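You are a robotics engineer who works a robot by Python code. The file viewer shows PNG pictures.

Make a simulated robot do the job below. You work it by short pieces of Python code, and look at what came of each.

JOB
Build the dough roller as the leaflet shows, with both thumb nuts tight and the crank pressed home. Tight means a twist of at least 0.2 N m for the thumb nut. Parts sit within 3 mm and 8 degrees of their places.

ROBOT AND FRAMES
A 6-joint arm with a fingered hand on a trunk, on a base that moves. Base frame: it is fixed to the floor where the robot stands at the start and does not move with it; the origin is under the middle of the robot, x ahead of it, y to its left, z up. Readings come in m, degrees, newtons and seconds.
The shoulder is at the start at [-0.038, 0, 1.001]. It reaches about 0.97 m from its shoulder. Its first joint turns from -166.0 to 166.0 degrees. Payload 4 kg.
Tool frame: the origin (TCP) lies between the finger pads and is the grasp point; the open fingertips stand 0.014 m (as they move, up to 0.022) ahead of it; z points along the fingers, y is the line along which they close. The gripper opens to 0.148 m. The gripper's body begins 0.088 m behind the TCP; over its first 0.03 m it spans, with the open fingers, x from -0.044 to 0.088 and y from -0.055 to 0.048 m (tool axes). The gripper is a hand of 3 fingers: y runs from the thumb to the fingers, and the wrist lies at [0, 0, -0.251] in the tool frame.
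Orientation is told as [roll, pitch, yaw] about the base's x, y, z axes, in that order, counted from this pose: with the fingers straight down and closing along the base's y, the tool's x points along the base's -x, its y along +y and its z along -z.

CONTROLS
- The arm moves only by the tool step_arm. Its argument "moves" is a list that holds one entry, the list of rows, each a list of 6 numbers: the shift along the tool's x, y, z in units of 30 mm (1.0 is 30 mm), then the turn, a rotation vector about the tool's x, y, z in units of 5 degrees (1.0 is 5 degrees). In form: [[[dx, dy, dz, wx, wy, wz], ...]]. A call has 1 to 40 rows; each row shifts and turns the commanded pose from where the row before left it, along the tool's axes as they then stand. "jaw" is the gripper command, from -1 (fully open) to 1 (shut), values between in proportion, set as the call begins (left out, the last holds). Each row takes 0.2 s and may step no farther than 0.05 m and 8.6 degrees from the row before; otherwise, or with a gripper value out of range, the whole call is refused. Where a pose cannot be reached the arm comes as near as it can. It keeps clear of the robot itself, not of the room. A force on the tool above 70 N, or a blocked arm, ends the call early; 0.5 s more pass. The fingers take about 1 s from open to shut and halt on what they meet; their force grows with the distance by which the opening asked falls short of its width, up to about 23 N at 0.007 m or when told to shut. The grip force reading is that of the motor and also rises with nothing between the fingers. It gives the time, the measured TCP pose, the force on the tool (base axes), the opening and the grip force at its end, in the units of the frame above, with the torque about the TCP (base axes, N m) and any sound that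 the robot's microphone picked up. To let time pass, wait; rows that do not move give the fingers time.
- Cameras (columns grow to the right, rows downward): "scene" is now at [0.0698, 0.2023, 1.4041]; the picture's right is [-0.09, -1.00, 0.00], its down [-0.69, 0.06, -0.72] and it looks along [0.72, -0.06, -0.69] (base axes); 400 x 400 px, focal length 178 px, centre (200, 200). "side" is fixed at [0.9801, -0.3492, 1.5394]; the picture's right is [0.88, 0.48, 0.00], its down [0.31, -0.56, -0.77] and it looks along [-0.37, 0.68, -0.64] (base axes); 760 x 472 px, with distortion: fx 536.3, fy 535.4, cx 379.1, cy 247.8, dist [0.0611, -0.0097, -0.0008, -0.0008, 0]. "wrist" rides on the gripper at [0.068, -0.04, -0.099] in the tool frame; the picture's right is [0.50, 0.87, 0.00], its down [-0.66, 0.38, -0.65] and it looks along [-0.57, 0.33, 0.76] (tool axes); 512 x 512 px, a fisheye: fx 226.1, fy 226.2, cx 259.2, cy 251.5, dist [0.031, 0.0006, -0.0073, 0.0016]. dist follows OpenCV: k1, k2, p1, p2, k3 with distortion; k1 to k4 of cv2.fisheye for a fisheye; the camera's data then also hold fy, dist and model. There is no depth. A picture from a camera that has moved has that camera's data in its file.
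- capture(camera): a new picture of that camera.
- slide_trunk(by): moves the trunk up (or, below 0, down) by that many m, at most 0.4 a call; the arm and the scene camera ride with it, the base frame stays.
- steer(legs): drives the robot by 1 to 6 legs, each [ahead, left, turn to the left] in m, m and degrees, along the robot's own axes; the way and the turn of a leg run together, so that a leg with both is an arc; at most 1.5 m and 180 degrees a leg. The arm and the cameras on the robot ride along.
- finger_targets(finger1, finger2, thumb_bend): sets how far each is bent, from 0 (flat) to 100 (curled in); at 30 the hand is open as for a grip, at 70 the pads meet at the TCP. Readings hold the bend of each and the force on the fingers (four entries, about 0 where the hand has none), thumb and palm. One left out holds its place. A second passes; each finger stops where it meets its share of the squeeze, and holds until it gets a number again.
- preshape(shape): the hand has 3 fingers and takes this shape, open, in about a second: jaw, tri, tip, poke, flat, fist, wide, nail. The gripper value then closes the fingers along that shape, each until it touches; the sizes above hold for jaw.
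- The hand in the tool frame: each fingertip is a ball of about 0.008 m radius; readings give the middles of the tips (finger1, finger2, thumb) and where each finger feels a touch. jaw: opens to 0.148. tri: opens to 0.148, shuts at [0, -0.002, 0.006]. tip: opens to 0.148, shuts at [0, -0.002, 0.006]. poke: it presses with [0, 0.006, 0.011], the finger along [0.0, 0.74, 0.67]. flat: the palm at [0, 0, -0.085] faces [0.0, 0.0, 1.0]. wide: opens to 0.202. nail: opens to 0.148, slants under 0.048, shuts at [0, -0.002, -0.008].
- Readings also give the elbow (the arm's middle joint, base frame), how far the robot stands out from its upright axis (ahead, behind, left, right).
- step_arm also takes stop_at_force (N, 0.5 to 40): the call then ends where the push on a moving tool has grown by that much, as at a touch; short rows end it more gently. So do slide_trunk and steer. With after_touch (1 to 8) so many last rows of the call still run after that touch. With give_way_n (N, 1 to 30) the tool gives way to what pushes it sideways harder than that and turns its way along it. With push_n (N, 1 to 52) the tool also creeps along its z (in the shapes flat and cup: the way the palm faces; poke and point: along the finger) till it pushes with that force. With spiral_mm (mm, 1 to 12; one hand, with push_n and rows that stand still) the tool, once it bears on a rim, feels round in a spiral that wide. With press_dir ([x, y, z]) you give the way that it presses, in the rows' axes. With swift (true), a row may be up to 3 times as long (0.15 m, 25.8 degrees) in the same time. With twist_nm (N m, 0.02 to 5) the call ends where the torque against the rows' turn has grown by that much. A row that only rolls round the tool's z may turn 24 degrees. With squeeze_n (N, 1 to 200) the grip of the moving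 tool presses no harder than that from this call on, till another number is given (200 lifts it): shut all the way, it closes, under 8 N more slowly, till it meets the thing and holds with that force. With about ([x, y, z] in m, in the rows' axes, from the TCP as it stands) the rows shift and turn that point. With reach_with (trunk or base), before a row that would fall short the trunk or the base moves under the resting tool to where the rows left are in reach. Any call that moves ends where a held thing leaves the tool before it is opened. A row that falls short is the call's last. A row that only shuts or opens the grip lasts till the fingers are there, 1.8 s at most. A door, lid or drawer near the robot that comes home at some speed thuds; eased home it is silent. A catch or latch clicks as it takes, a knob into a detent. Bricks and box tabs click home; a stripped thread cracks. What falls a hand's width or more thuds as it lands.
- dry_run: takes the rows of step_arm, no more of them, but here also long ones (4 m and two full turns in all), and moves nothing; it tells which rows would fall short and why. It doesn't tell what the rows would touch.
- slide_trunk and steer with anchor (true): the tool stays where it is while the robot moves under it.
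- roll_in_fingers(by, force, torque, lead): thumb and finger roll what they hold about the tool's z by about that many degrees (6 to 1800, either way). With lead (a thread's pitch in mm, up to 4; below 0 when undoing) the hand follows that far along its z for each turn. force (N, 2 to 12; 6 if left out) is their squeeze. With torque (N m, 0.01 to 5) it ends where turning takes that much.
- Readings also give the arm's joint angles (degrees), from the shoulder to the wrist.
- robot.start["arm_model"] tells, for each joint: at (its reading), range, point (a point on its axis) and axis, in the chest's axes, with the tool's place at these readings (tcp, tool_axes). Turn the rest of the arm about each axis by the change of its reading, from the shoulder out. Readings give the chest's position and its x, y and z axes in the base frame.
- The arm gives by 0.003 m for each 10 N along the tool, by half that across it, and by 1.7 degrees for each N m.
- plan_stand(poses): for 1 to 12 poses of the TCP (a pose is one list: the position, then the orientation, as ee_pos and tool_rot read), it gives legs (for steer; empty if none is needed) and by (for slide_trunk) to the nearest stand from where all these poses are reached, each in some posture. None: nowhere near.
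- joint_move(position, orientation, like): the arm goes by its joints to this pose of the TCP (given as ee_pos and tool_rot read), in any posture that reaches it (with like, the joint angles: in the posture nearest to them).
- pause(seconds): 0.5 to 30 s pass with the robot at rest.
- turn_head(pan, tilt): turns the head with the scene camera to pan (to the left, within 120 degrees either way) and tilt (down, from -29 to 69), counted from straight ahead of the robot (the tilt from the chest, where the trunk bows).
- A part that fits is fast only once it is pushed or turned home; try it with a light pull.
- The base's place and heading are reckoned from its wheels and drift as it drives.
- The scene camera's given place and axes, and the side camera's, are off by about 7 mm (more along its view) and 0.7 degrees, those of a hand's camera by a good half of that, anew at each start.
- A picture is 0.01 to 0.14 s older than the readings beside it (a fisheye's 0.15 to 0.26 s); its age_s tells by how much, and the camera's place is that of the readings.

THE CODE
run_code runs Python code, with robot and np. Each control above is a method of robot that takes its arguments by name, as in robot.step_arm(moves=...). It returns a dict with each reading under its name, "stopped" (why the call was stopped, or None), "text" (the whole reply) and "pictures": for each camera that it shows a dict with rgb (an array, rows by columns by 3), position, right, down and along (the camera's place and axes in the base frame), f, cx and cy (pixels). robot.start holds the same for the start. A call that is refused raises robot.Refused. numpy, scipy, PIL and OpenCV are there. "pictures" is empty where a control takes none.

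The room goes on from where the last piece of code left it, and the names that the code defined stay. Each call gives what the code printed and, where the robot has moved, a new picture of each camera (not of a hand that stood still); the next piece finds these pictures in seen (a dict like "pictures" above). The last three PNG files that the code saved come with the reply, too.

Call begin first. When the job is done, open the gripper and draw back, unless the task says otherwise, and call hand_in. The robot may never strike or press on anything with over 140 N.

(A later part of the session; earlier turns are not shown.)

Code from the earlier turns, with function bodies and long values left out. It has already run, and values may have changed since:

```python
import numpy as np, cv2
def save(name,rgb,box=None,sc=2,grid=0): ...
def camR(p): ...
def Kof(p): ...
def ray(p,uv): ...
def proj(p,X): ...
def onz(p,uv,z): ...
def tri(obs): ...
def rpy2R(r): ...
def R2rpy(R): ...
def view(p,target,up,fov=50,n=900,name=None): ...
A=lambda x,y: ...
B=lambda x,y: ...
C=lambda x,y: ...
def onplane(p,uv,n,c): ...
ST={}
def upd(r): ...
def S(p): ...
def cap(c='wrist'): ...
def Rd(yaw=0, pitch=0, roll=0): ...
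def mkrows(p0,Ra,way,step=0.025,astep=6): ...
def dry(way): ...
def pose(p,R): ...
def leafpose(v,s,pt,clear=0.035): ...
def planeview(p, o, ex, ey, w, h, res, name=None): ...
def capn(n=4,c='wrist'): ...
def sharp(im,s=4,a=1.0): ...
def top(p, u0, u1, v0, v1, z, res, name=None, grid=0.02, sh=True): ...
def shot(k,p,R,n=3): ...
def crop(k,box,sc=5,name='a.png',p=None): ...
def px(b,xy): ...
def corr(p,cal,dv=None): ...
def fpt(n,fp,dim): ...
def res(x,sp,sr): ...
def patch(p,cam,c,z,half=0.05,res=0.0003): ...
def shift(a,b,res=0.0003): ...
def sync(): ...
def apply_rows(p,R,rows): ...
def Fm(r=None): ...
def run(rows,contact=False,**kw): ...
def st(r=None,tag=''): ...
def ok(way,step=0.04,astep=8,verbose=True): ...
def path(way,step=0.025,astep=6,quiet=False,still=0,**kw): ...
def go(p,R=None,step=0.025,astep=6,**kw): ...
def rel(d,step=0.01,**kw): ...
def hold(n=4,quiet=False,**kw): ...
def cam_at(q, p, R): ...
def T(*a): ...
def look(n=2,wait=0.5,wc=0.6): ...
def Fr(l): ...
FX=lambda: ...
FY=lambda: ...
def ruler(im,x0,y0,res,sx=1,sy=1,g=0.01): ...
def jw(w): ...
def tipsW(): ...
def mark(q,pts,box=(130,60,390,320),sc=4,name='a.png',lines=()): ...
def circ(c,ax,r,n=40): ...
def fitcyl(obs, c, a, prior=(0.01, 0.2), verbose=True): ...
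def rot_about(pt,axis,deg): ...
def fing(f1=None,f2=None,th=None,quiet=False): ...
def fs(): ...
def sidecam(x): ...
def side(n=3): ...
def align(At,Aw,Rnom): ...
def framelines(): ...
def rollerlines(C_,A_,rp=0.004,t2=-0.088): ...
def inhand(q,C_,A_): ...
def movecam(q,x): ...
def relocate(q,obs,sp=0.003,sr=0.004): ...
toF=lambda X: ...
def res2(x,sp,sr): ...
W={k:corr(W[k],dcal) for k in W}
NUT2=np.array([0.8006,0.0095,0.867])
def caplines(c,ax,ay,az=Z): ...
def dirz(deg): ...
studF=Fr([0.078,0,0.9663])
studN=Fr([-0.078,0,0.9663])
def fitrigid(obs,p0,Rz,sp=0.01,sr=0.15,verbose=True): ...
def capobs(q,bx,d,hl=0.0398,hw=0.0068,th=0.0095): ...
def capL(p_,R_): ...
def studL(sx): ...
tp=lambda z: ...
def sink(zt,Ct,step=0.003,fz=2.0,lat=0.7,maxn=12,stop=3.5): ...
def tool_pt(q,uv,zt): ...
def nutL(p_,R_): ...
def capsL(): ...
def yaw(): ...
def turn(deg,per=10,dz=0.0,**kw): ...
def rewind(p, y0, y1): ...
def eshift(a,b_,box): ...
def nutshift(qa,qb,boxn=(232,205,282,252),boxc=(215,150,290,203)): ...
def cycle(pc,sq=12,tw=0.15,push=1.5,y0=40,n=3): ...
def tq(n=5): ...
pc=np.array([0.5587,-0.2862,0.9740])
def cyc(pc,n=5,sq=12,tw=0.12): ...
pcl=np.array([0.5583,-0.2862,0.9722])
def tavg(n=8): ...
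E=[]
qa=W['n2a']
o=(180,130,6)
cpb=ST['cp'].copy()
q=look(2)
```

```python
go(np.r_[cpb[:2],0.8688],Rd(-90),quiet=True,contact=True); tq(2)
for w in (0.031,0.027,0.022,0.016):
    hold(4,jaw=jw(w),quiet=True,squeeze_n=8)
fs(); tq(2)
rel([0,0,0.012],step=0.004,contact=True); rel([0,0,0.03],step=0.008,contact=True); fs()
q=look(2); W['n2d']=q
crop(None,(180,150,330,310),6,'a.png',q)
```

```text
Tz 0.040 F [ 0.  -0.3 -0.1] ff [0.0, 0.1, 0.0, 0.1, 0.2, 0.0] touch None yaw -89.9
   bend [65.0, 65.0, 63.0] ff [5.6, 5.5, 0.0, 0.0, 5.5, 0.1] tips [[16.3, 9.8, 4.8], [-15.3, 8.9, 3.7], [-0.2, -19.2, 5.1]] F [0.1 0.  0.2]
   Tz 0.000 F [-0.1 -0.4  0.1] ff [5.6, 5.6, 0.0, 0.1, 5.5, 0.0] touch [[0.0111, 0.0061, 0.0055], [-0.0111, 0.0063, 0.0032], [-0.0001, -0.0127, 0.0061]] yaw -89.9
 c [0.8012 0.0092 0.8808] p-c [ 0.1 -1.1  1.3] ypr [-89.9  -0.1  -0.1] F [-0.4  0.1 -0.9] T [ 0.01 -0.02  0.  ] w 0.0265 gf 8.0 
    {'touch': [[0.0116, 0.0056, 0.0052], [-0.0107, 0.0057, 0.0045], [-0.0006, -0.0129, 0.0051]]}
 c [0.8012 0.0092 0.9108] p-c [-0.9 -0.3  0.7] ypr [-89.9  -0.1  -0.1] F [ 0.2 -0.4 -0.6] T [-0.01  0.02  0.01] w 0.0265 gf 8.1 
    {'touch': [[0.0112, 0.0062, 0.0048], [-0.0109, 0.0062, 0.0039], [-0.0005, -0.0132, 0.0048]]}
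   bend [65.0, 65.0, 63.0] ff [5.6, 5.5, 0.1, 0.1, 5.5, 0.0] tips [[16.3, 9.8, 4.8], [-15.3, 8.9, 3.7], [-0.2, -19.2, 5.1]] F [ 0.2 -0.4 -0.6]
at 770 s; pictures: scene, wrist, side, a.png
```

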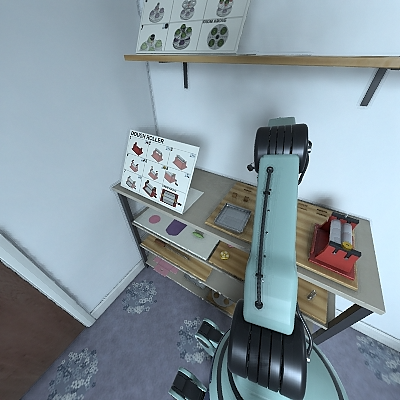

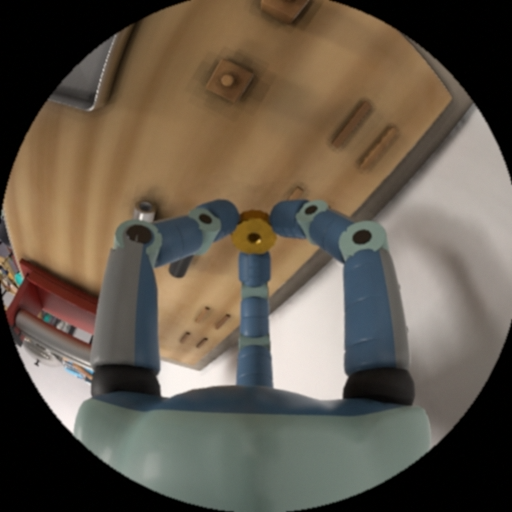

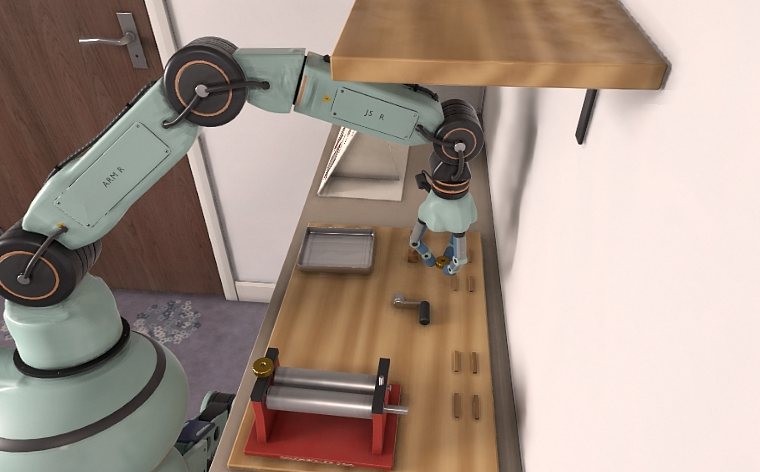

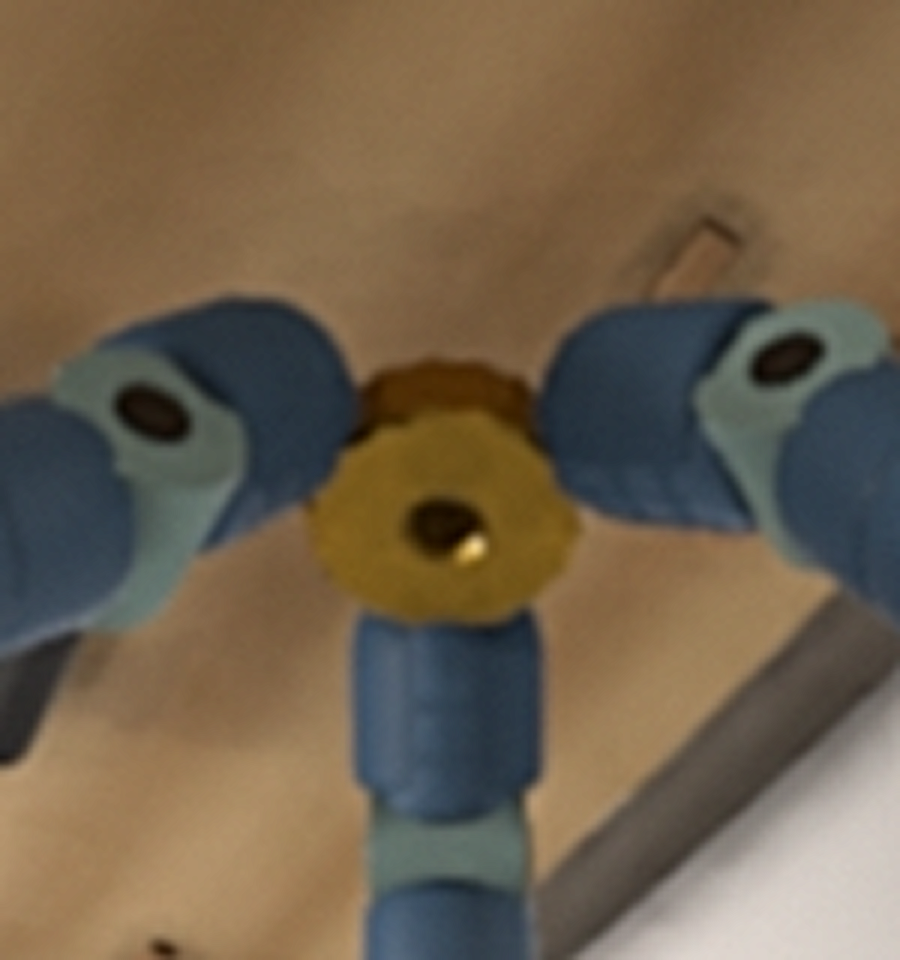

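```python
from scipy.optimize import least_squares
def nutfit(q,c0=(254,236)):
    sc=6; box=(int(c0[0])-32,int(c0[1])-28,int(c0[0])+32,int(c0[1])+28)
    im=cv2.resize(q['rgb'][box[1]:box[3],box[0]:box[2]],None,fx=sc,fy=sc,interpolation=cv2.INTER_CUBIC).astype(np.float32)
    g=im[...,1]-0.8*im[...,2]; g=cv2.GaussianBlur(g,(0,0),3)
    cx,cy=(c0[0]-box[0]+.5)*sc-.5,(c0[1]-box[1]+.5)*sc-.5; P=[]
    for a in np.radians(np.arange(0,360,6)):
        rr=np.arange(13*sc,26*sc); xs=cx+rr*np.cos(a); ys=cy+rr*np.sin(a)*0.82
        v=cv2.remap(g,xs[None].astype(np.float32),ys[None].astype(np.float32),cv2.INTER_LINEAR)[0]
        k=np.argmin(np.gradient(v)); P.append([(xs[k]+.5)/sc-.5+box[0],(ys[k]+.5)/sc-.5+box[1]])
    P=np.array(P); D=ray(q,P)@q['Rt']; o=q['Rt'].T@(q['position']-q['tcp'])
    def res(x,z0):
        n=np.array([x[2],x[3],1.]); n/=np.linalg.norm(n); c=np.array([x[0],x[1],z0])
        X=o+D*(((c-o)@n)/(D@n))[:,None]; return (np.linalg.norm(X-c,axis=1)-x[4])*1000
    f=least_squares(res,[0,0,0,0,0.013],args=(0.003,),loss='soft_l1',f_scale=0.3)
    print('centre',np.round(f.x[:2]*1000,2),'tilt',np.round(np.degrees(f.x[2:4]),1),'r',round(f.x[4]*1000,2),'rms',np.std(f.fun).round(2)); return f.x
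nutfit(W['n2c'],(254.7,235)); xn=nutfit(W['n2d'],(253.8,237.2))
print(studF, studN, pc, pcl)
path([(np.array([0.78,-0.03,0.99]),Rd(-70)),(np.array([0.73,-0.2,1.0]),Rd(0)),(np.r_[studF[:2],1.0],Rd(40))])
q=look(2); W['n2e']=q; xn=nutfit(q,(253.8,237.2))
mark(q,[studF],(180,130,330,290),6,'a.png',lines=capsL())
```

```text
centre [ 0.23 -0.08] tilt [-2.2  0.2] r 12.74 rms 0.26
centre [-1.6   0.09] tilt [-1.7 -0.6] r 12.35 rms 0.48
[ 0.7144 -0.2906  0.9663] [ 0.5585 -0.2849  0.9663] [ 0.5587 -0.2862  0.974 ] [ 0.5583 -0.2862  0.9722]
 c [ 0.7146 -0.2905  1.    ] p-c [ 0.9  0.5 -0.3] ypr [40.2 -0.2 -0.2] F [ 0.5  0.6 -1. ] T [-0.03  0.03  0.01] w 0.0256 gf 8.1 
    {'touch': [[0.0113, 0.0057, 0.005], [-0.0112, 0.0056, 0.0055], [0.0002, -0.0139, 0.0048]]}
centre [-0.25 -0.62] tilt [-5.8 -1.5] r 12.07 rms 1.07
at 776 s; pictures: scene, wrist, side, a.png
```

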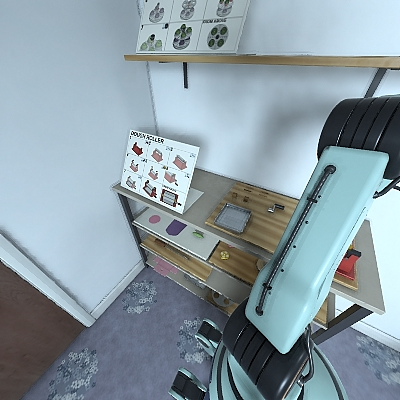

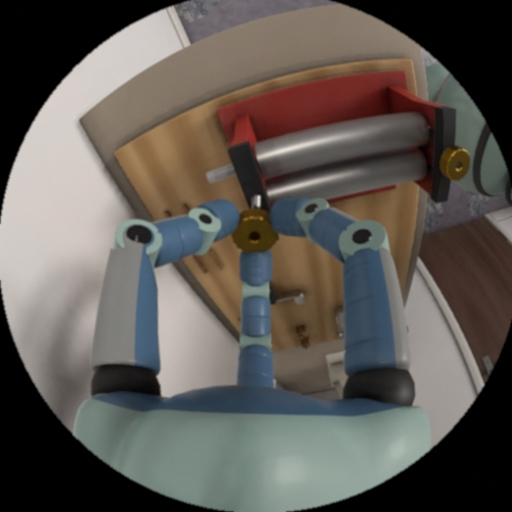

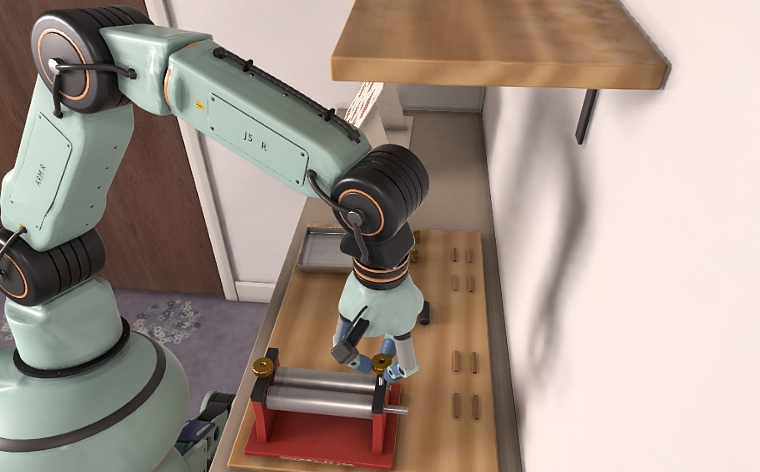

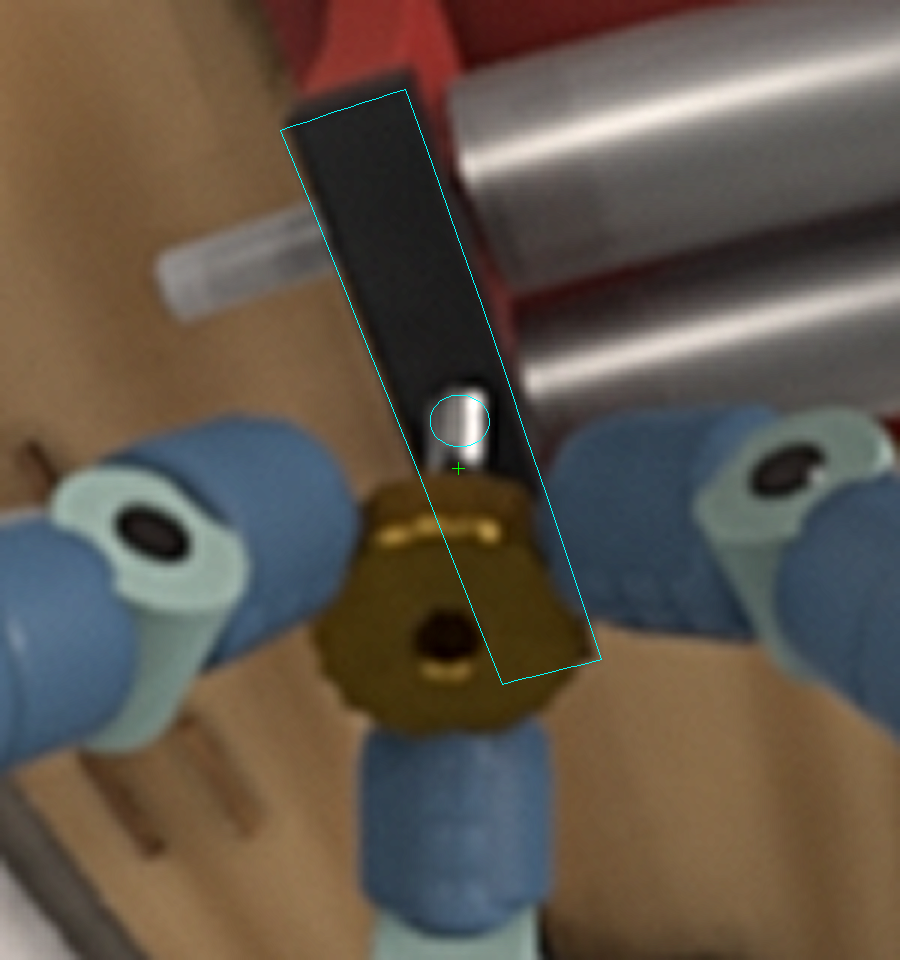

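```python
path([(np.r_[studF[:2],0.993],Rd(-50))])
q=look(2); W['n2f']=q
L=[circ(Fr([0.078,0,z]),[0,0,1],0.004) for z in (0.955,0.9663)]
mark(q,[studF],(215,180,295,270),10,'a.png',lines=L)
mark(W['n2e'],[studF],(215,180,295,270),10,'b.png',lines=L)
```

```text
c [ 0.7145 -0.2908  0.9928] p-c [ 0.7 -0.9 -1.2] ypr [-50.   -0.2   0.1] F [0.2 1.2 0. ] T [0.   0.01 0.01] w 0.025 gf 8.2 
    {'touch': [[0.0111, 0.0053, 0.0064], [-0.01, 0.0064, 0.0046], [0.0004, -0.0134, 0.0053]]}
at 780 s; pictures: scene, wrist, side, a.png, b.png
```

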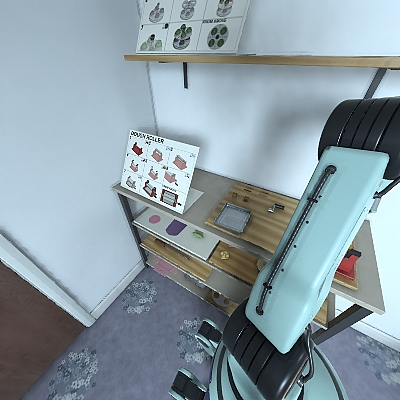

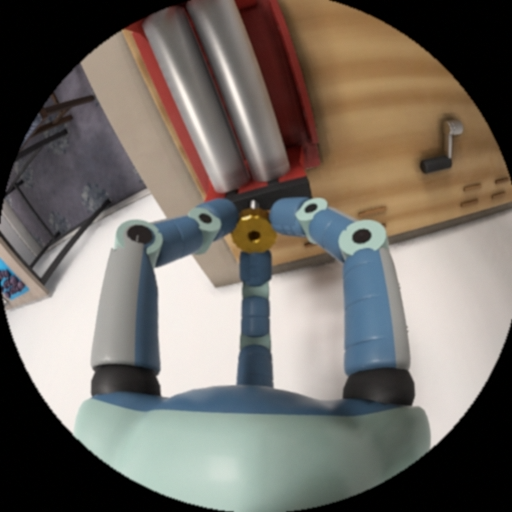

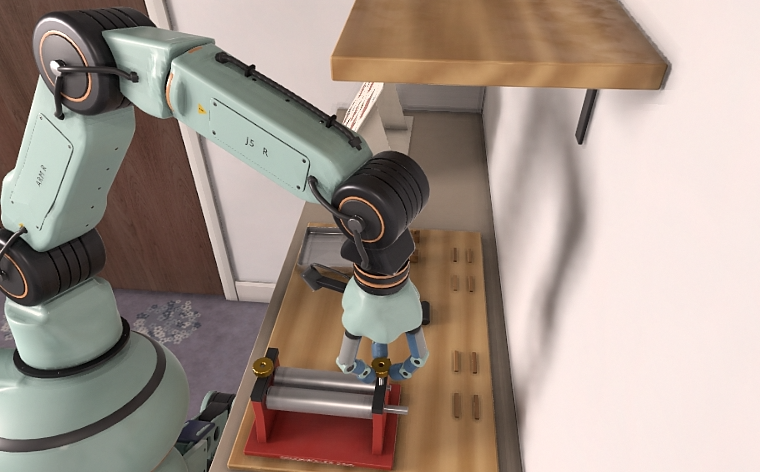

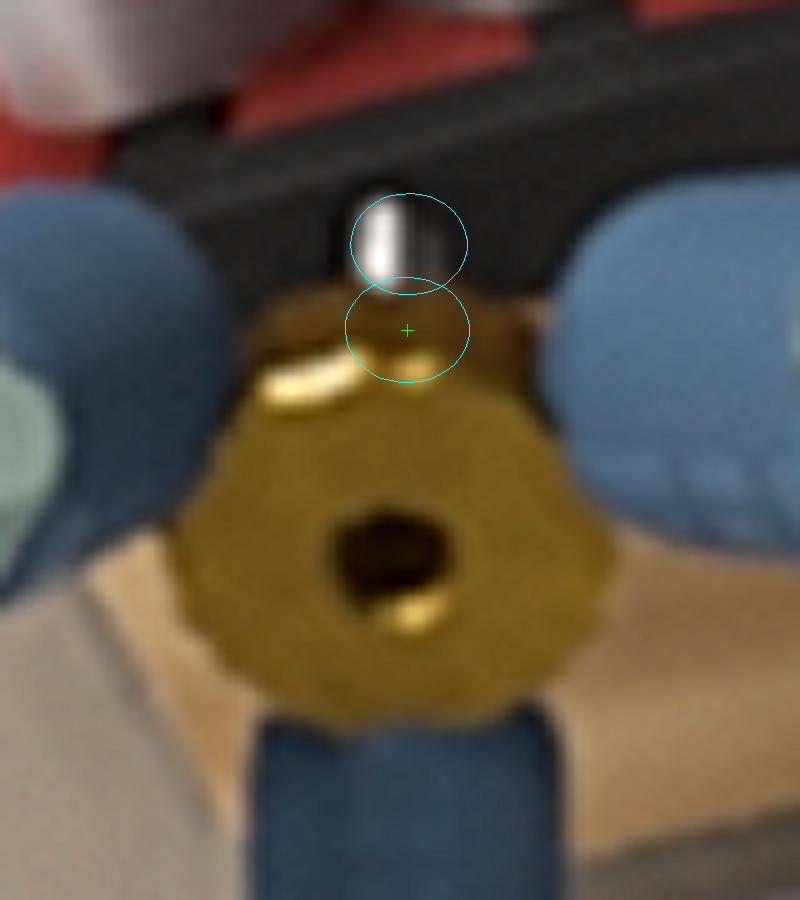

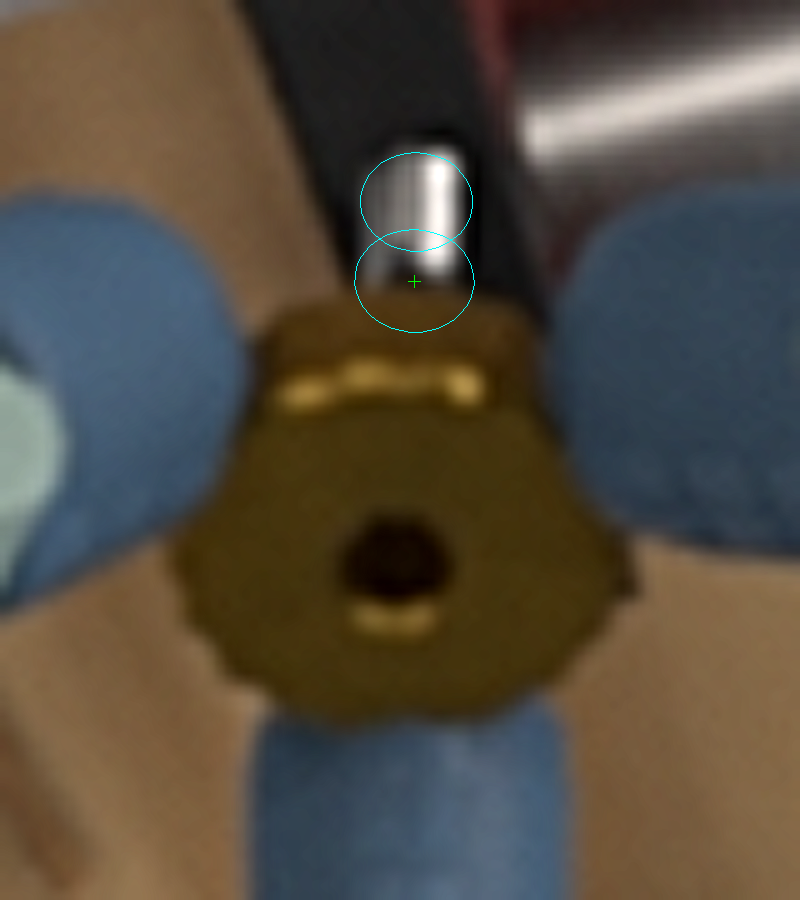

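```python
pf=np.array([0.7146,-0.2910,0.987])
path([(pf,Rd(40))]); tq(2)
for z in (0.984,0.982,0.980,0.978,0.9765,0.975,0.9738,0.9726):
    go(np.r_[pf[:2],z],Rd(40),quiet=True,contact=True,step=0.001); print(z,ST['p']); tq(3)
    if Fm()[2]>1.5: break
q=look(2); W['n2g']=q
mark(q,[studF],(180,130,330,290),6,'a.png',lines=capsL())
s=side(3); mark(s,[],(350,335,420,425),9,'b.png',lines=capsL())
```

```text
c [ 0.7146 -0.291   0.9871] p-c [ 0.1 -0.   0.5] ypr [40.  -0.1  0.1] F [-0.  -0.1 -0.6] T [ 0.01 -0.04 -0.02] w 0.0256 gf 8.1 
    {'touch': [[0.0102, 0.0058, 0.0048], [-0.0109, 0.0062, 0.0046], [0.0, -0.0131, 0.0045]]}
   Tz 0.000 F [-0.3 -0.4 -0.8] ff [5.1, 5.4, 0.0, 0.0, 5.5, 0.1] touch [[0.01, 0.0062, 0.0047], [-0.011, 0.0059, 0.0054], [0.0002, -0.0127, 0.0045]] yaw 39.9
0.984 [ 0.7151 -0.2913  0.9838]
   Tz 0.010 F [ 0.2  0.  -0.3] ff [5.4, 5.3, 0.1, 0.0, 6.0, 0.1] touch [[0.0101, 0.0063, 0.0047], [-0.0112, 0.0062, 0.0054], [0.0003, -0.0139, 0.0045]] yaw 39.9
0.982 [ 0.7135 -0.2914  0.9829]
   Tz 0.060 F [-0.1 -0.6  0.3] ff [5.7, 5.1, 0.0, 0.1, 6.1, 0.0] touch [[0.0105, 0.0073, 0.0053], [-0.0111, 0.0057, 0.0047], [-0.0007, -0.0133, 0.0052]] yaw 39.9
0.98 [ 0.7155 -0.2908  0.9803]
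   Tz -0.020 F [-1.  -1.2 -0.3] ff [3.9, 2.8, 0.0, 0.1, 3.6, 0.0] touch [[0.0117, 0.0069, 0.0049], [-0.0098, 0.0065, 0.0055], [0.0005, -0.0128, 0.0054]] yaw 39.9
0.978 [ 0.7154 -0.2909  0.9784]
   Tz -0.010 F [-1.  -0.9 -0. ] ff [5.1, 4.3, 0.1, 0.0, 4.9, 0.0] touch [[0.0106, 0.0064, 0.0051], [-0.0098, 0.0064, 0.005], [0.0003, -0.0132, 0.0051]] yaw 39.9
0.9765 [ 0.7141 -0.2904  0.9777]
   Tz -0.040 F [-0.8 -0.1  0.1] ff [6.2, 5.9, 0.0, 0.0, 5.7, 0.0] touch [[0.0102, 0.0051, 0.0056], [-0.0112, 0.0061, 0.0048], [0.0, -0.013, 0.0051]] yaw 39.9
0.975 [ 0.7146 -0.2917  0.9749]
   Tz -0.010 F [-1.8 -1.3 -0.1] ff [6.2, 5.0, 0.0, 0.0, 5.2, 0.1] touch [[0.0107, 0.0066, 0.005], [-0.0097, 0.0066, 0.0041], [0.0003, -0.0125, 0.0044]] yaw 39.9
0.9738 [ 0.7144 -0.2912  0.9748]
   Tz -0.020 F [-2.1 -2.1  0. ] ff [6.3, 4.7, 0.0, 0.0, 5.7, 0.0] touch [[0.0106, 0.0071, 0.0048], [-0.01, 0.0061, 0.0034], [-0.0002, -0.0128, 0.006]] yaw 39.9
0.9726 [ 0.7145 -0.2913  0.9746]
   Tz -0.020 F [-2.3 -1.9  2. ] ff [6.4, 5.0, 0.0, 0.0, 5.6, 0.0] touch [[0.0114, 0.0064, 0.0048], [-0.0105, 0.0056, 0.0031], [0.0006, -0.0128, 0.0045]] yaw 39.9
at 796 s; pictures: scene, wrist, side, a.png, b.png
```

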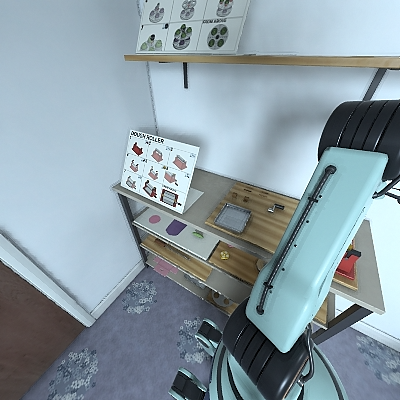

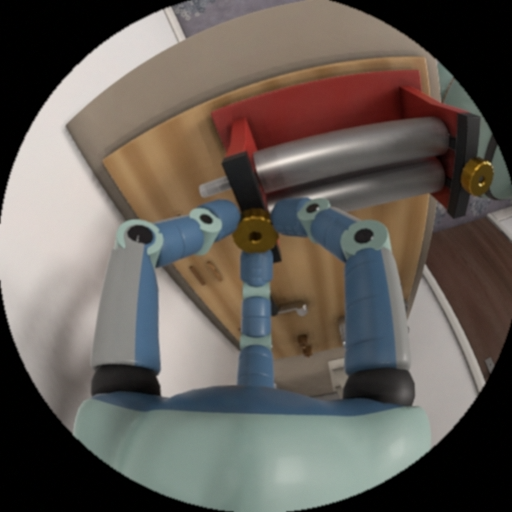

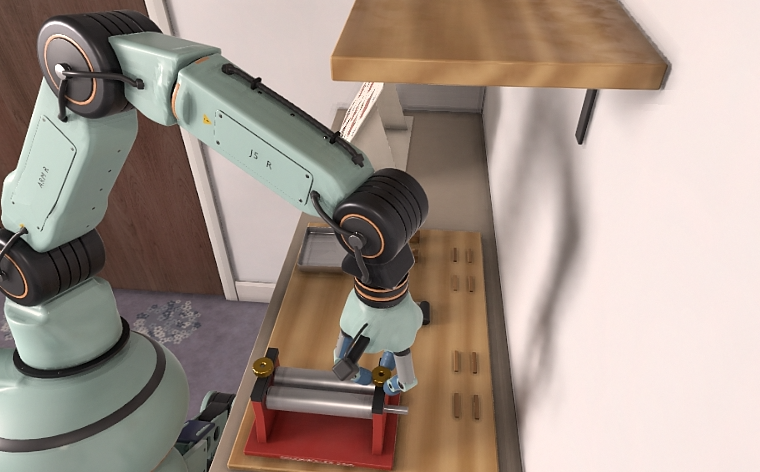

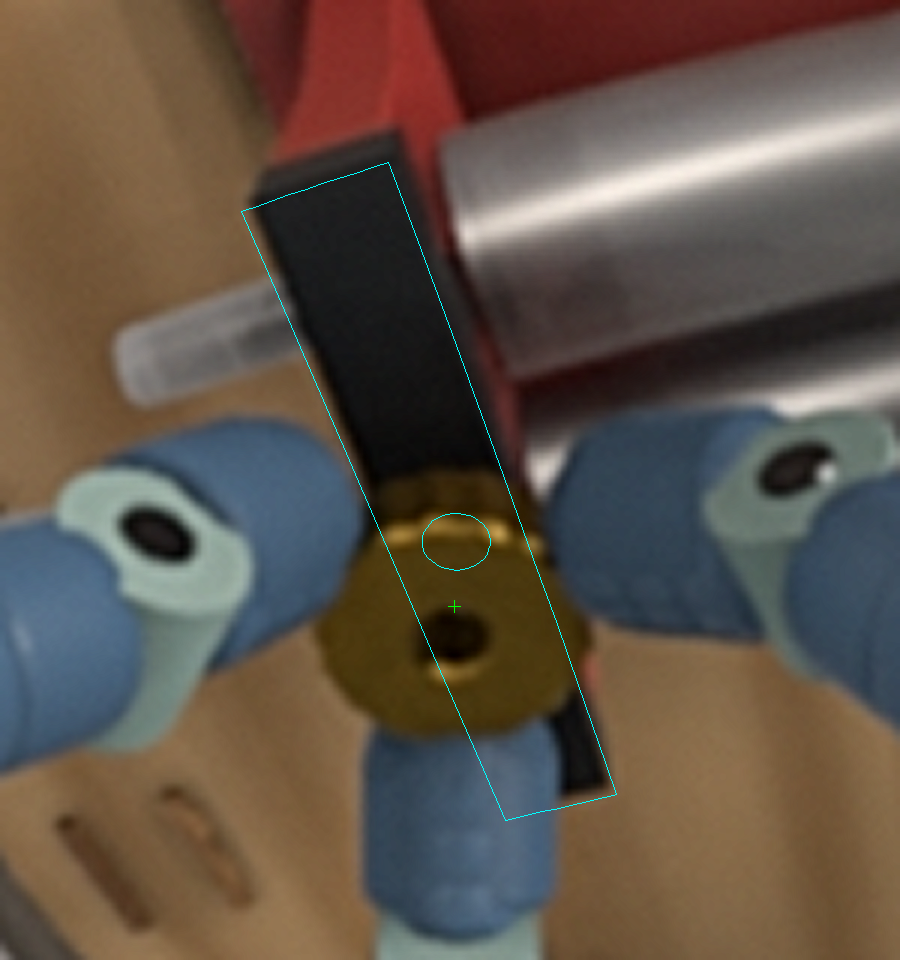

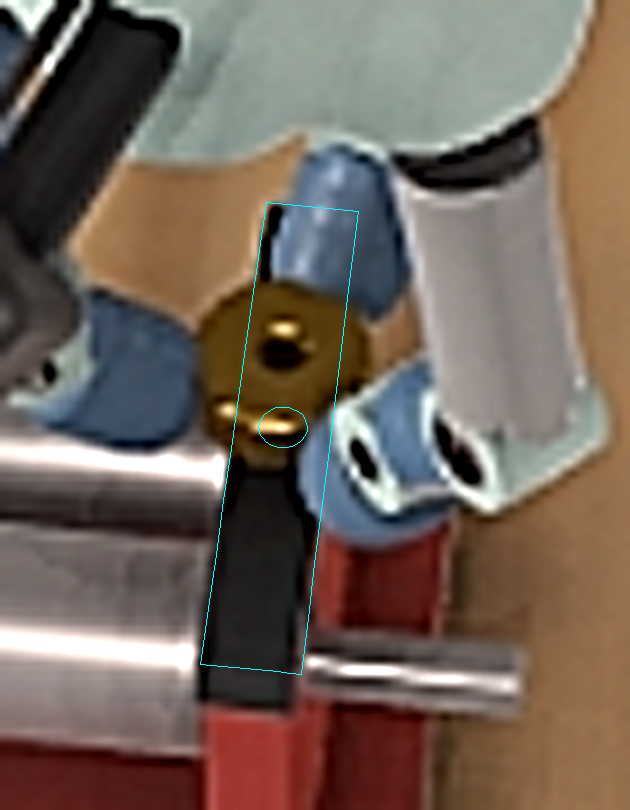

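```python
pf=np.array([0.7140,-0.2914,0.9726])
go(pf,Rd(30),contact=True,astep=5,quiet=True); tq(3)
for i in range(5):
    r=turn(58,per=7.5,twist_nm=0.12); t=tq(3)
    if r['stopped'] or t>0.13: break
q=look(2); W['n2h']=q
mark(q,[studF],(180,130,330,290),6,'a.png',lines=capsL())
```

```text
Tz 0.020 F [ 0.2 -0.7  2.5] ff [5.7, 5.4, 0.0, 0.0, 6.2, 0.0] touch [[0.0113, 0.0066, 0.0051], [-0.0101, 0.006, 0.0039], [0.0007, -0.0136, 0.0046]] yaw 29.9
turn c [ 0.714  -0.2914  0.9726] p-c [ 1.2 -1.2 -0.1] ypr [-28.2  -0.4  -0.1] F [ 0.7 -0.2  0.6] T [-0.04 -0.02  0.05] w 0.0256 gf 7.6 
    {'touch': [[0.0102, 0.0068, 0.0051], [-0.0101, 0.0068, 0.0048], [0.0009, -0.0131, 0.0048]]}
   Tz 0.020 F [ 0.4 -0.2  0.7] ff [5.8, 5.9, 0.0, 0.0, 5.7, 0.0] touch [[0.0103, 0.0075, 0.0049], [-0.011, 0.0069, 0.0048], [0.0001, -0.0135, 0.005]] yaw -28.1
turn c [ 0.714  -0.2914  0.9726] p-c [ 0.9 -1.  -0.4] ypr [-86.1  -0.1  -0.2] F [ 0.4 -2.   0.8] T [-0.02 -0.    0.04] w 0.0258 gf 7.6 
    {'touch': [[0.0101, 0.0076, 0.0049], [-0.0109, 0.0069, 0.0047], [-0.0009, -0.0116, 0.0044]]}
   Tz -0.010 F [ 0.9 -1.3  0.3] ff [5.8, 5.7, 0.1, 0.0, 5.4, 0.0] touch [[0.0098, 0.0071, 0.0047], [-0.0109, 0.0071, 0.0048], [-0.0005, -0.0119, 0.0052]] yaw -86.0
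turn c [ 0.714  -0.2914  0.9726] p-c [0.2 0.1 2.1] ypr [-144.2    0.    -0.3] F [0.  0.5 0.6] T [-0.03 -0.01  0.02] w 0.0259 gf 8.0 
    {'touch': [[0.0108, 0.007, 0.005], [-0.0114, 0.0077, 0.0043], [-0.0004, -0.0116, 0.0048]]}
   Tz 0.030 F [ 0.3 -0.3  1.2] ff [6.1, 5.5, 0.1, 0.0, 5.5, 0.0] touch [[0.0104, 0.0061, 0.0047], [-0.0113, 0.0075, 0.0043], [0.0007, -0.0121, 0.0039]] yaw -144.1
turn c [ 0.714  -0.2914  0.9726] p-c [0.1 0.2 2. ] ypr [157.7  -0.1  -0.2] F [ 0.2 -2.4  0.8] T [-0.01 -0.06  0.01] w 0.0259 gf 8.2 
    {'touch': [[0.0106, 0.0067, 0.0051], [-0.0101, 0.0064, 0.004], [0.0003, -0.0126, 0.0051]]}
   Tz 0.040 F [ 0.9 -1.5  0.8] ff [6.4, 5.5, 0.1, 0.0, 5.0, 0.0] touch [[0.0105, 0.0082, 0.0045], [-0.0096, 0.0066, 0.0052], [-0.0001, -0.0119, 0.0045]] yaw 158.0
turn c [ 0.714  -0.2914  0.9726] p-c [ 0.4 -0.4  2.2] ypr [99.8  0.1 -0.1] F [ 1.  -0.5 -0.1] T [0.02 0.01 0.01] w 0.0251 gf 7.6 
    {'touch': [[0.0101, 0.007, 0.0046], [-0.0107, 0.0061, 0.0048], [0.0, -0.0132, 0.0049]]}
   Tz 0.060 F [ 0.  -0.2  0.1] ff [5.6, 5.8, 0.0, 0.1, 5.3, 0.0] touch [[0.0105, 0.0071, 0.0048], [-0.0109, 0.0062, 0.0043], [-0.0002, -0.0139, 0.0047]] yaw 99.9
at 811 s; pictures: scene, wrist, side, a.png
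```

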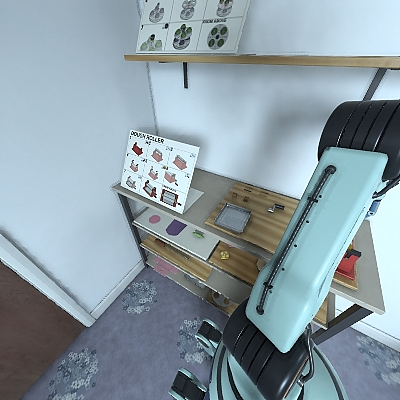

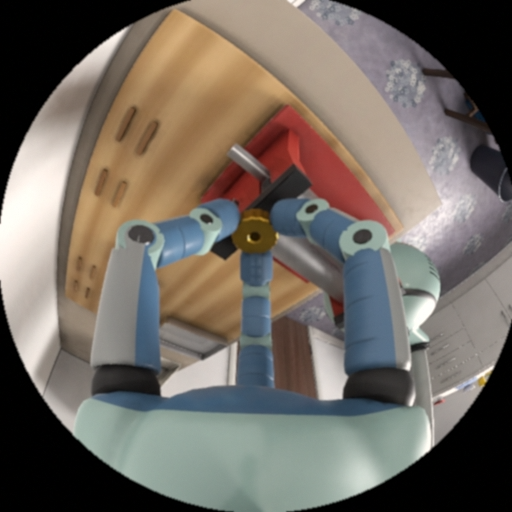

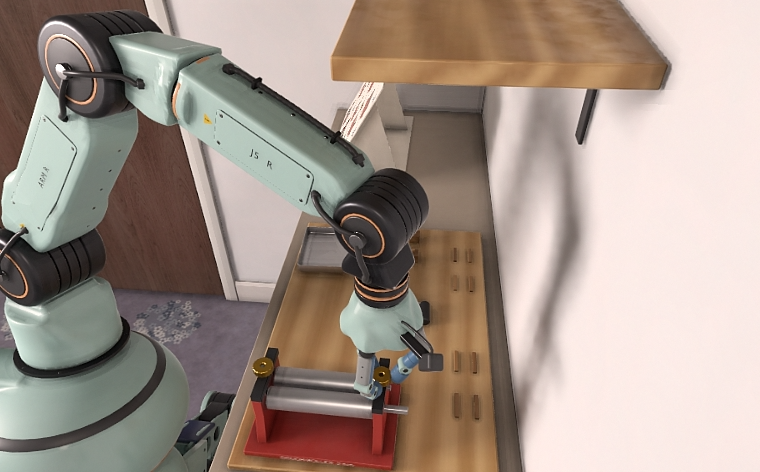

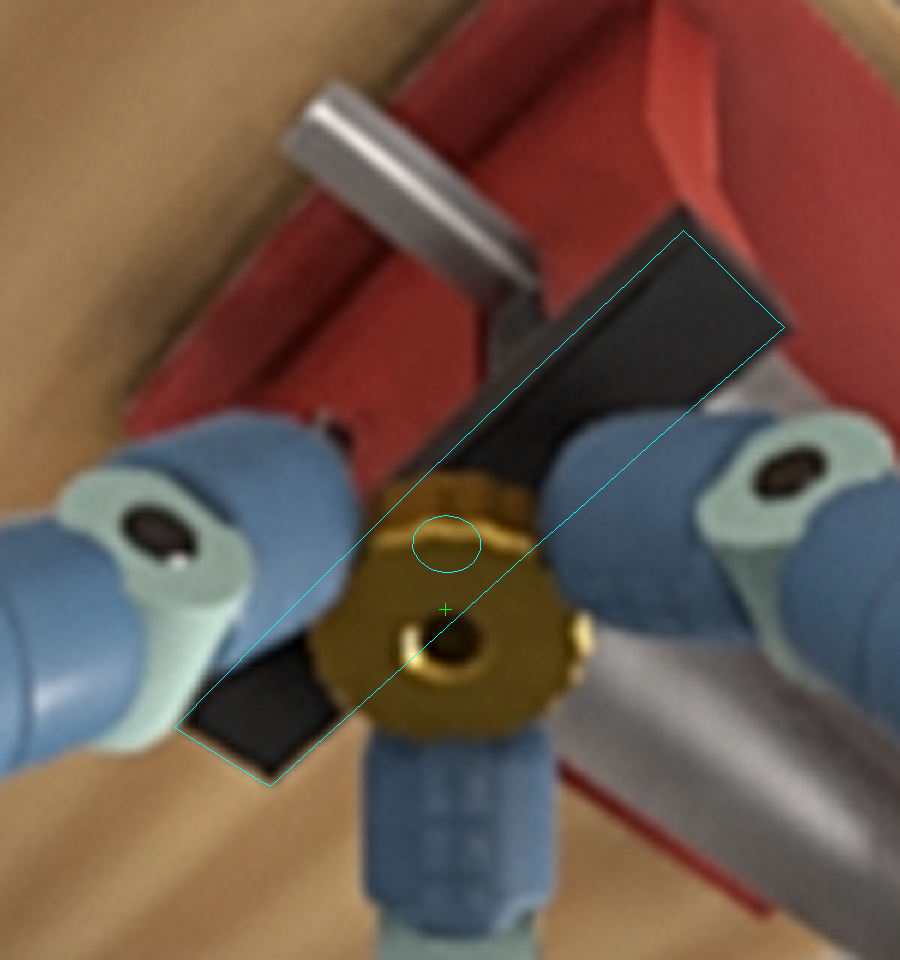

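```python
rel([0,0,0.0013],contact=True,quiet=True); tq(4)
rel([0,0,-0.0013],contact=True,quiet=True)
pf=np.array([0.7143,-0.2918,0.9728]); N2=[]
def cyc(pc,n=5,sq=10,tw=0.10):
    hold(5,jaw=jw(0.028),quiet=True,squeeze_n=sq); hold(6,jaw=jw(0.014),quiet=True); tq(2)
    for i in range(n):
        r=run([[0,0,0,0,0,1.5]]*8,contact=True,twist_nm=tw); t=tq(3)
        low=any(x and x[2]>0.009 for x in (ST['r'].get('touch') or []))
        if r['stopped'] or t>0.11 or low or abs(Fm()[2])>4: print('STOP',r['stopped'],t,low); return True
    return False
for k in range(2):
    hold(5,jaw=jw(0.036),quiet=True); rewind(pf,-260,40)
    N2.append(look(2))
    if len(N2)>1: nutshift(N2[-2],N2[-1])
    if cyc(pf): break
q=look(2)
mark(q,[studF],(180,130,330,290),6,'a.png',lines=capsL())
```

```text
Tz -0.020 F [-0.4  0.  -1.8] ff [5.5, 5.6, 0.0, 0.1, 5.1, 0.0] touch [[0.0116, 0.0069, 0.0054], [-0.0108, 0.0058, 0.0051], [0.0001, -0.0143, 0.005]] yaw 99.9
rewind c [ 0.7143 -0.2918  0.9728] p-c [ 0.1  0.6 -1.2] ypr [40.  -0.1 -0.1] F [ 0.1 -0.5  1.1] T [ 0.01 -0.01  0.  ] w 0.0357 gf 0.1 
   Tz 0.020 F [-0.2 -0.5  0.1] ff [8.4, 7.9, 0.0, 0.0, 8.3, 0.0] touch [[0.0101, 0.0061, 0.0052], [-0.0106, 0.006, 0.0053], [-0.0009, -0.0139, 0.0049]] yaw 39.9
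   Tz -0.010 F [-0.7  0.  -0. ] ff [6.1, 5.6, 0.0, 0.1, 6.6, 0.0] touch [[0.0101, 0.0061, 0.0046], [-0.0117, 0.0067, 0.0054], [0.0005, -0.0126, 0.0065]] yaw -20.0
   Tz -0.020 F [0.8 0.9 0.2] ff [8.3, 7.6, 0.0, 0.1, 7.4, 0.1] touch [[0.0101, 0.0061, 0.0058], [-0.0106, 0.006, 0.0054], [0.0, -0.0131, 0.0067]] yaw -80.2
   Tz -0.040 F [-0.1  0.6 -0.6] ff [5.6, 5.4, 0.0, 0.0, 6.3, 0.0] touch [[0.0093, 0.0065, 0.0062], [-0.0107, 0.0061, 0.0061], [-0.0003, -0.0131, 0.0063]] yaw -139.7
   Tz 0.010 F [ 0.4 -0.8  0.1] ff [6.5, 5.9, 0.0, 0.1, 5.4, 0.0] touch [[0.0097, 0.0072, 0.0071], [-0.0114, 0.0061, 0.0054], [0.0001, -0.013, 0.006]] yaw 160.0
   Tz 0.020 F [-0.3 -0.1 -0.2] ff [6.2, 5.9, 0.0, 0.0, 6.1, 0.0] touch [[0.0099, 0.0081, 0.0047], [-0.011, 0.0063, 0.005], [0.0, -0.014, 0.006]] yaw 99.9
rewind c [ 0.7143 -0.2918  0.9728] p-c [0.1 0.6 0.1] ypr [40.  -0.1  0.1] F [ 0.6  0.3 -0.2] T [-0.   -0.03  0.  ] w 0.0354 gf 0.1 
nut [ 0.2854 -0.2081] cap [0.2611 0.2247] rel [ 0.0243 -0.4328]
   Tz -0.010 F [ 0.3  0.3 -0.2] ff [7.9, 8.2, 0.1, 0.0, 8.3, 0.0] touch [[0.0099, 0.0055, 0.0049], [-0.0116, 0.0056, 0.0046], [-0.0004, -0.0135, 0.0049]] yaw 39.8
   Tz 0.020 F [-0.2 -0.2 -0.2] ff [8.1, 8.6, 0.0, 0.0, 8.2, 0.0] touch [[0.0104, 0.0072, 0.0053], [-0.0102, 0.006, 0.0053], [0.0001, -0.0129, 0.0051]] yaw -20.1
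   Tz 0.040 F [-0.   0.1  0.1] ff [8.0, 8.6, 0.0, 0.0, 8.1, 0.1] touch [[0.0097, 0.0074, 0.0051], [-0.011, 0.0069, 0.0047], [-0.0006, -0.013, 0.005]] yaw -80.2
   Tz 0.040 F [ 1.2 -0.3  0. ] ff [8.7, 8.6, 0.0, 0.0, 7.2, 0.0] touch [[0.0112, 0.0071, 0.0049], [-0.0116, 0.0065, 0.0045], [0.0001, -0.0119, 0.0056]] yaw -140.1
   Tz 0.050 F [ 1.4 -2.3 -1.2] ff [8.6, 7.9, 0.1, 0.0, 7.4, 0.1] touch [[0.0109, 0.0074, 0.0044], [-0.0109, 0.0059, 0.0052], [-0.0001, -0.0126, 0.0046]] yaw 159.6
   Tz 0.040 F [ 0.3 -1.3  0. ] ff [8.2, 8.0, 0.0, 0.1, 8.0, 0.0] touch [[0.0123, 0.0067, 0.0061], [-0.0106, 0.0058, 0.0052], [0.0002, -0.0132, 0.0049]] yaw 99.9
at 871 s; pictures: scene, wrist, side, a.png
```

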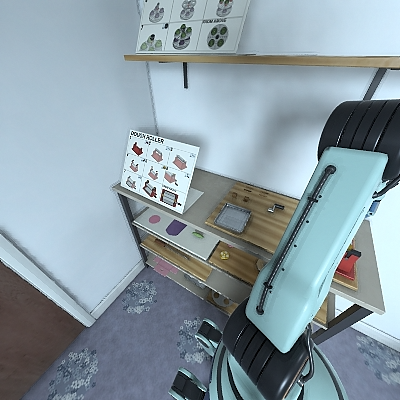

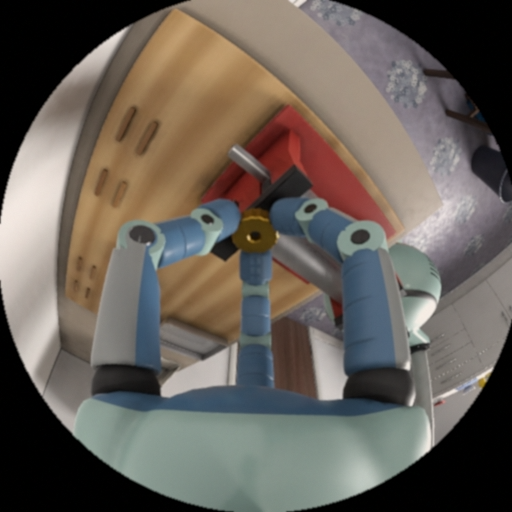

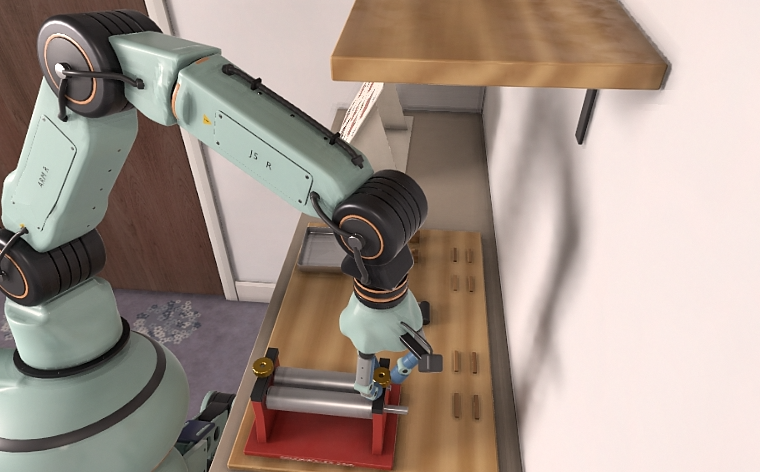

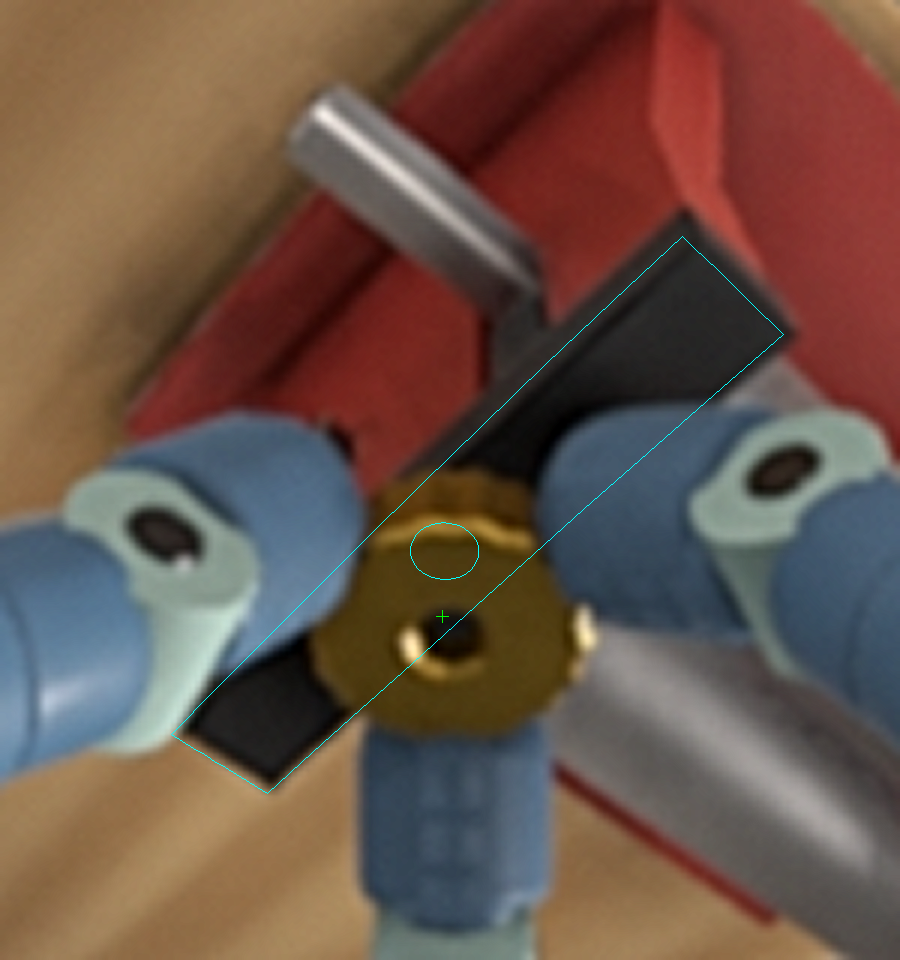

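```python
for k in range(3):
    hold(5,jaw=jw(0.036),quiet=True); rewind(pf,-260,40)
    N2.append(look(2))
    nutshift(N2[-2],N2[-1]); nutshift(N2[0],N2[-1])
    done=cyc(pf)
    if done: break
q=look(2)
mark(q,[studF],(180,130,330,290),6,'a.png',lines=capsL())
```

```text
rewind c [ 0.7143 -0.2918  0.9728] p-c [0.8 0.2 0.1] ypr [39.7 -0.1 -0. ] F [ 0.1 -0.4 -0.2] T [-0.01 -0.03  0.01] w 0.0364 gf 0.1 
nut [ 0.002  -1.6618] cap [ 0.0647 -1.0553] rel [-0.0627 -0.6065]
nut [ 0.294  -1.8965] cap [ 0.3331 -0.8228] rel [-0.0391 -1.0737]
   Tz 0.040 F [-0.4 -0.6 -0.2] ff [5.3, 4.7, 0.1, 0.0, 4.9, 0.0] touch [[0.0106, 0.0067, 0.0054], [-0.0111, 0.0057, 0.0045], [0.0002, -0.0133, 0.0051]] yaw 39.7
   Tz 0.010 F [1.4 0.6 0.2] ff [5.2, 5.8, 0.0, 0.1, 4.6, 0.1] touch [[0.0098, 0.0067, 0.0046], [-0.0114, 0.0061, 0.0051], [0.0002, -0.0126, 0.005]] yaw -20.2
   Tz 0.050 F [ 1.  -2.2 -0.3] ff [7.3, 8.5, 0.0, 0.1, 7.8, 0.0] touch [[0.0097, 0.0066, 0.0053], [-0.0118, 0.0062, 0.0043], [-0.0001, -0.0131, 0.0053]] yaw -80.2
   Tz 0.030 F [ 0.4 -0.4 -0.2] ff [5.3, 5.4, 0.0, 0.0, 5.3, 0.0] touch [[0.0108, 0.0074, 0.0061], [-0.0105, 0.0053, 0.005], [-0.0001, -0.0131, 0.0049]] yaw -140.1
   Tz 0.000 F [-0.3 -0.1  0.1] ff [5.3, 5.6, 0.1, 0.1, 5.3, 0.0] touch [[0.0107, 0.007, 0.0061], [-0.0105, 0.0055, 0.0054], [-0.0006, -0.0131, 0.0047]] yaw 159.7
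   Tz 0.060 F [-0.5  0.6 -0. ] ff [4.7, 5.6, 0.1, 0.0, 5.1, 0.0] touch [[0.0114, 0.0067, 0.0054], [-0.0111, 0.0057, 0.0052], [0.0005, -0.0129, 0.0049]] yaw 99.7
rewind c [ 0.7143 -0.2918  0.9728] p-c [ 1.  -0.6  1.1] ypr [39.7  0.1 -0.1] F [-0.1 -0.3 -0.1] T [-0.01  0.01 -0.02] w 0.0364 gf 0.1 
nut [0.9532 0.5362] cap [0.9896 1.1539] rel [-0.0364 -0.6177]
nut [ 1.3323 -1.1655] cap [1.3156 0.3356] rel [ 0.0167 -1.5011]
   Tz 0.030 F [-0.1  0.8  0. ] ff [8.5, 8.7, 0.0, 0.0, 8.2, 0.1] touch [[0.0106, 0.006, 0.006], [-0.0112, 0.006, 0.0053], [-0.0002, -0.0115, 0.0052]] yaw 39.7
   Tz 0.020 F [-0.2 -0.   0.2] ff [8.7, 8.5, 0.0, 0.0, 8.6, 0.0] touch [[0.0109, 0.0048, 0.0067], [-0.0107, 0.0054, 0.0049], [0.0001, -0.0137, 0.0043]] yaw -20.3
   Tz 0.000 F [-0.3 -0.4 -0.1] ff [9.0, 8.3, 0.0, 0.0, 8.7, 0.1] touch [[0.0111, 0.0066, 0.0054], [-0.0106, 0.0057, 0.0044], [-0.0006, -0.0129, 0.0048]] yaw -80.5
   Tz 0.030 F [-0.4  0.2  0.3] ff [8.6, 8.3, 0.1, 0.1, 8.8, 0.1] touch [[0.0111, 0.006, 0.0067], [-0.0117, 0.0058, 0.0053], [-0.0007, -0.0138, 0.0047]] yaw -140.3
   Tz 0.040 F [-0.2  0.4 -0.5] ff [8.2, 8.0, 0.0, 0.0, 8.3, 0.1] touch [[0.0105, 0.0059, 0.0053], [-0.0104, 0.0053, 0.0056], [0.0015, -0.0125, 0.0045]] yaw 160.0
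   Tz 0.130 F [ 2.7 -0.5  0. ] ff [7.8, 7.1, 0.0, 0.0, 9.2, 0.1] touch [[0.0117, 0.0067, 0.0051], [-0.0104, 0.0049, 0.0049], [0.0001, -0.0136, 0.0056]] yaw 99.9
STOP None 0.13 False
at 929 s; pictures: scene, wrist, side, a.png
```

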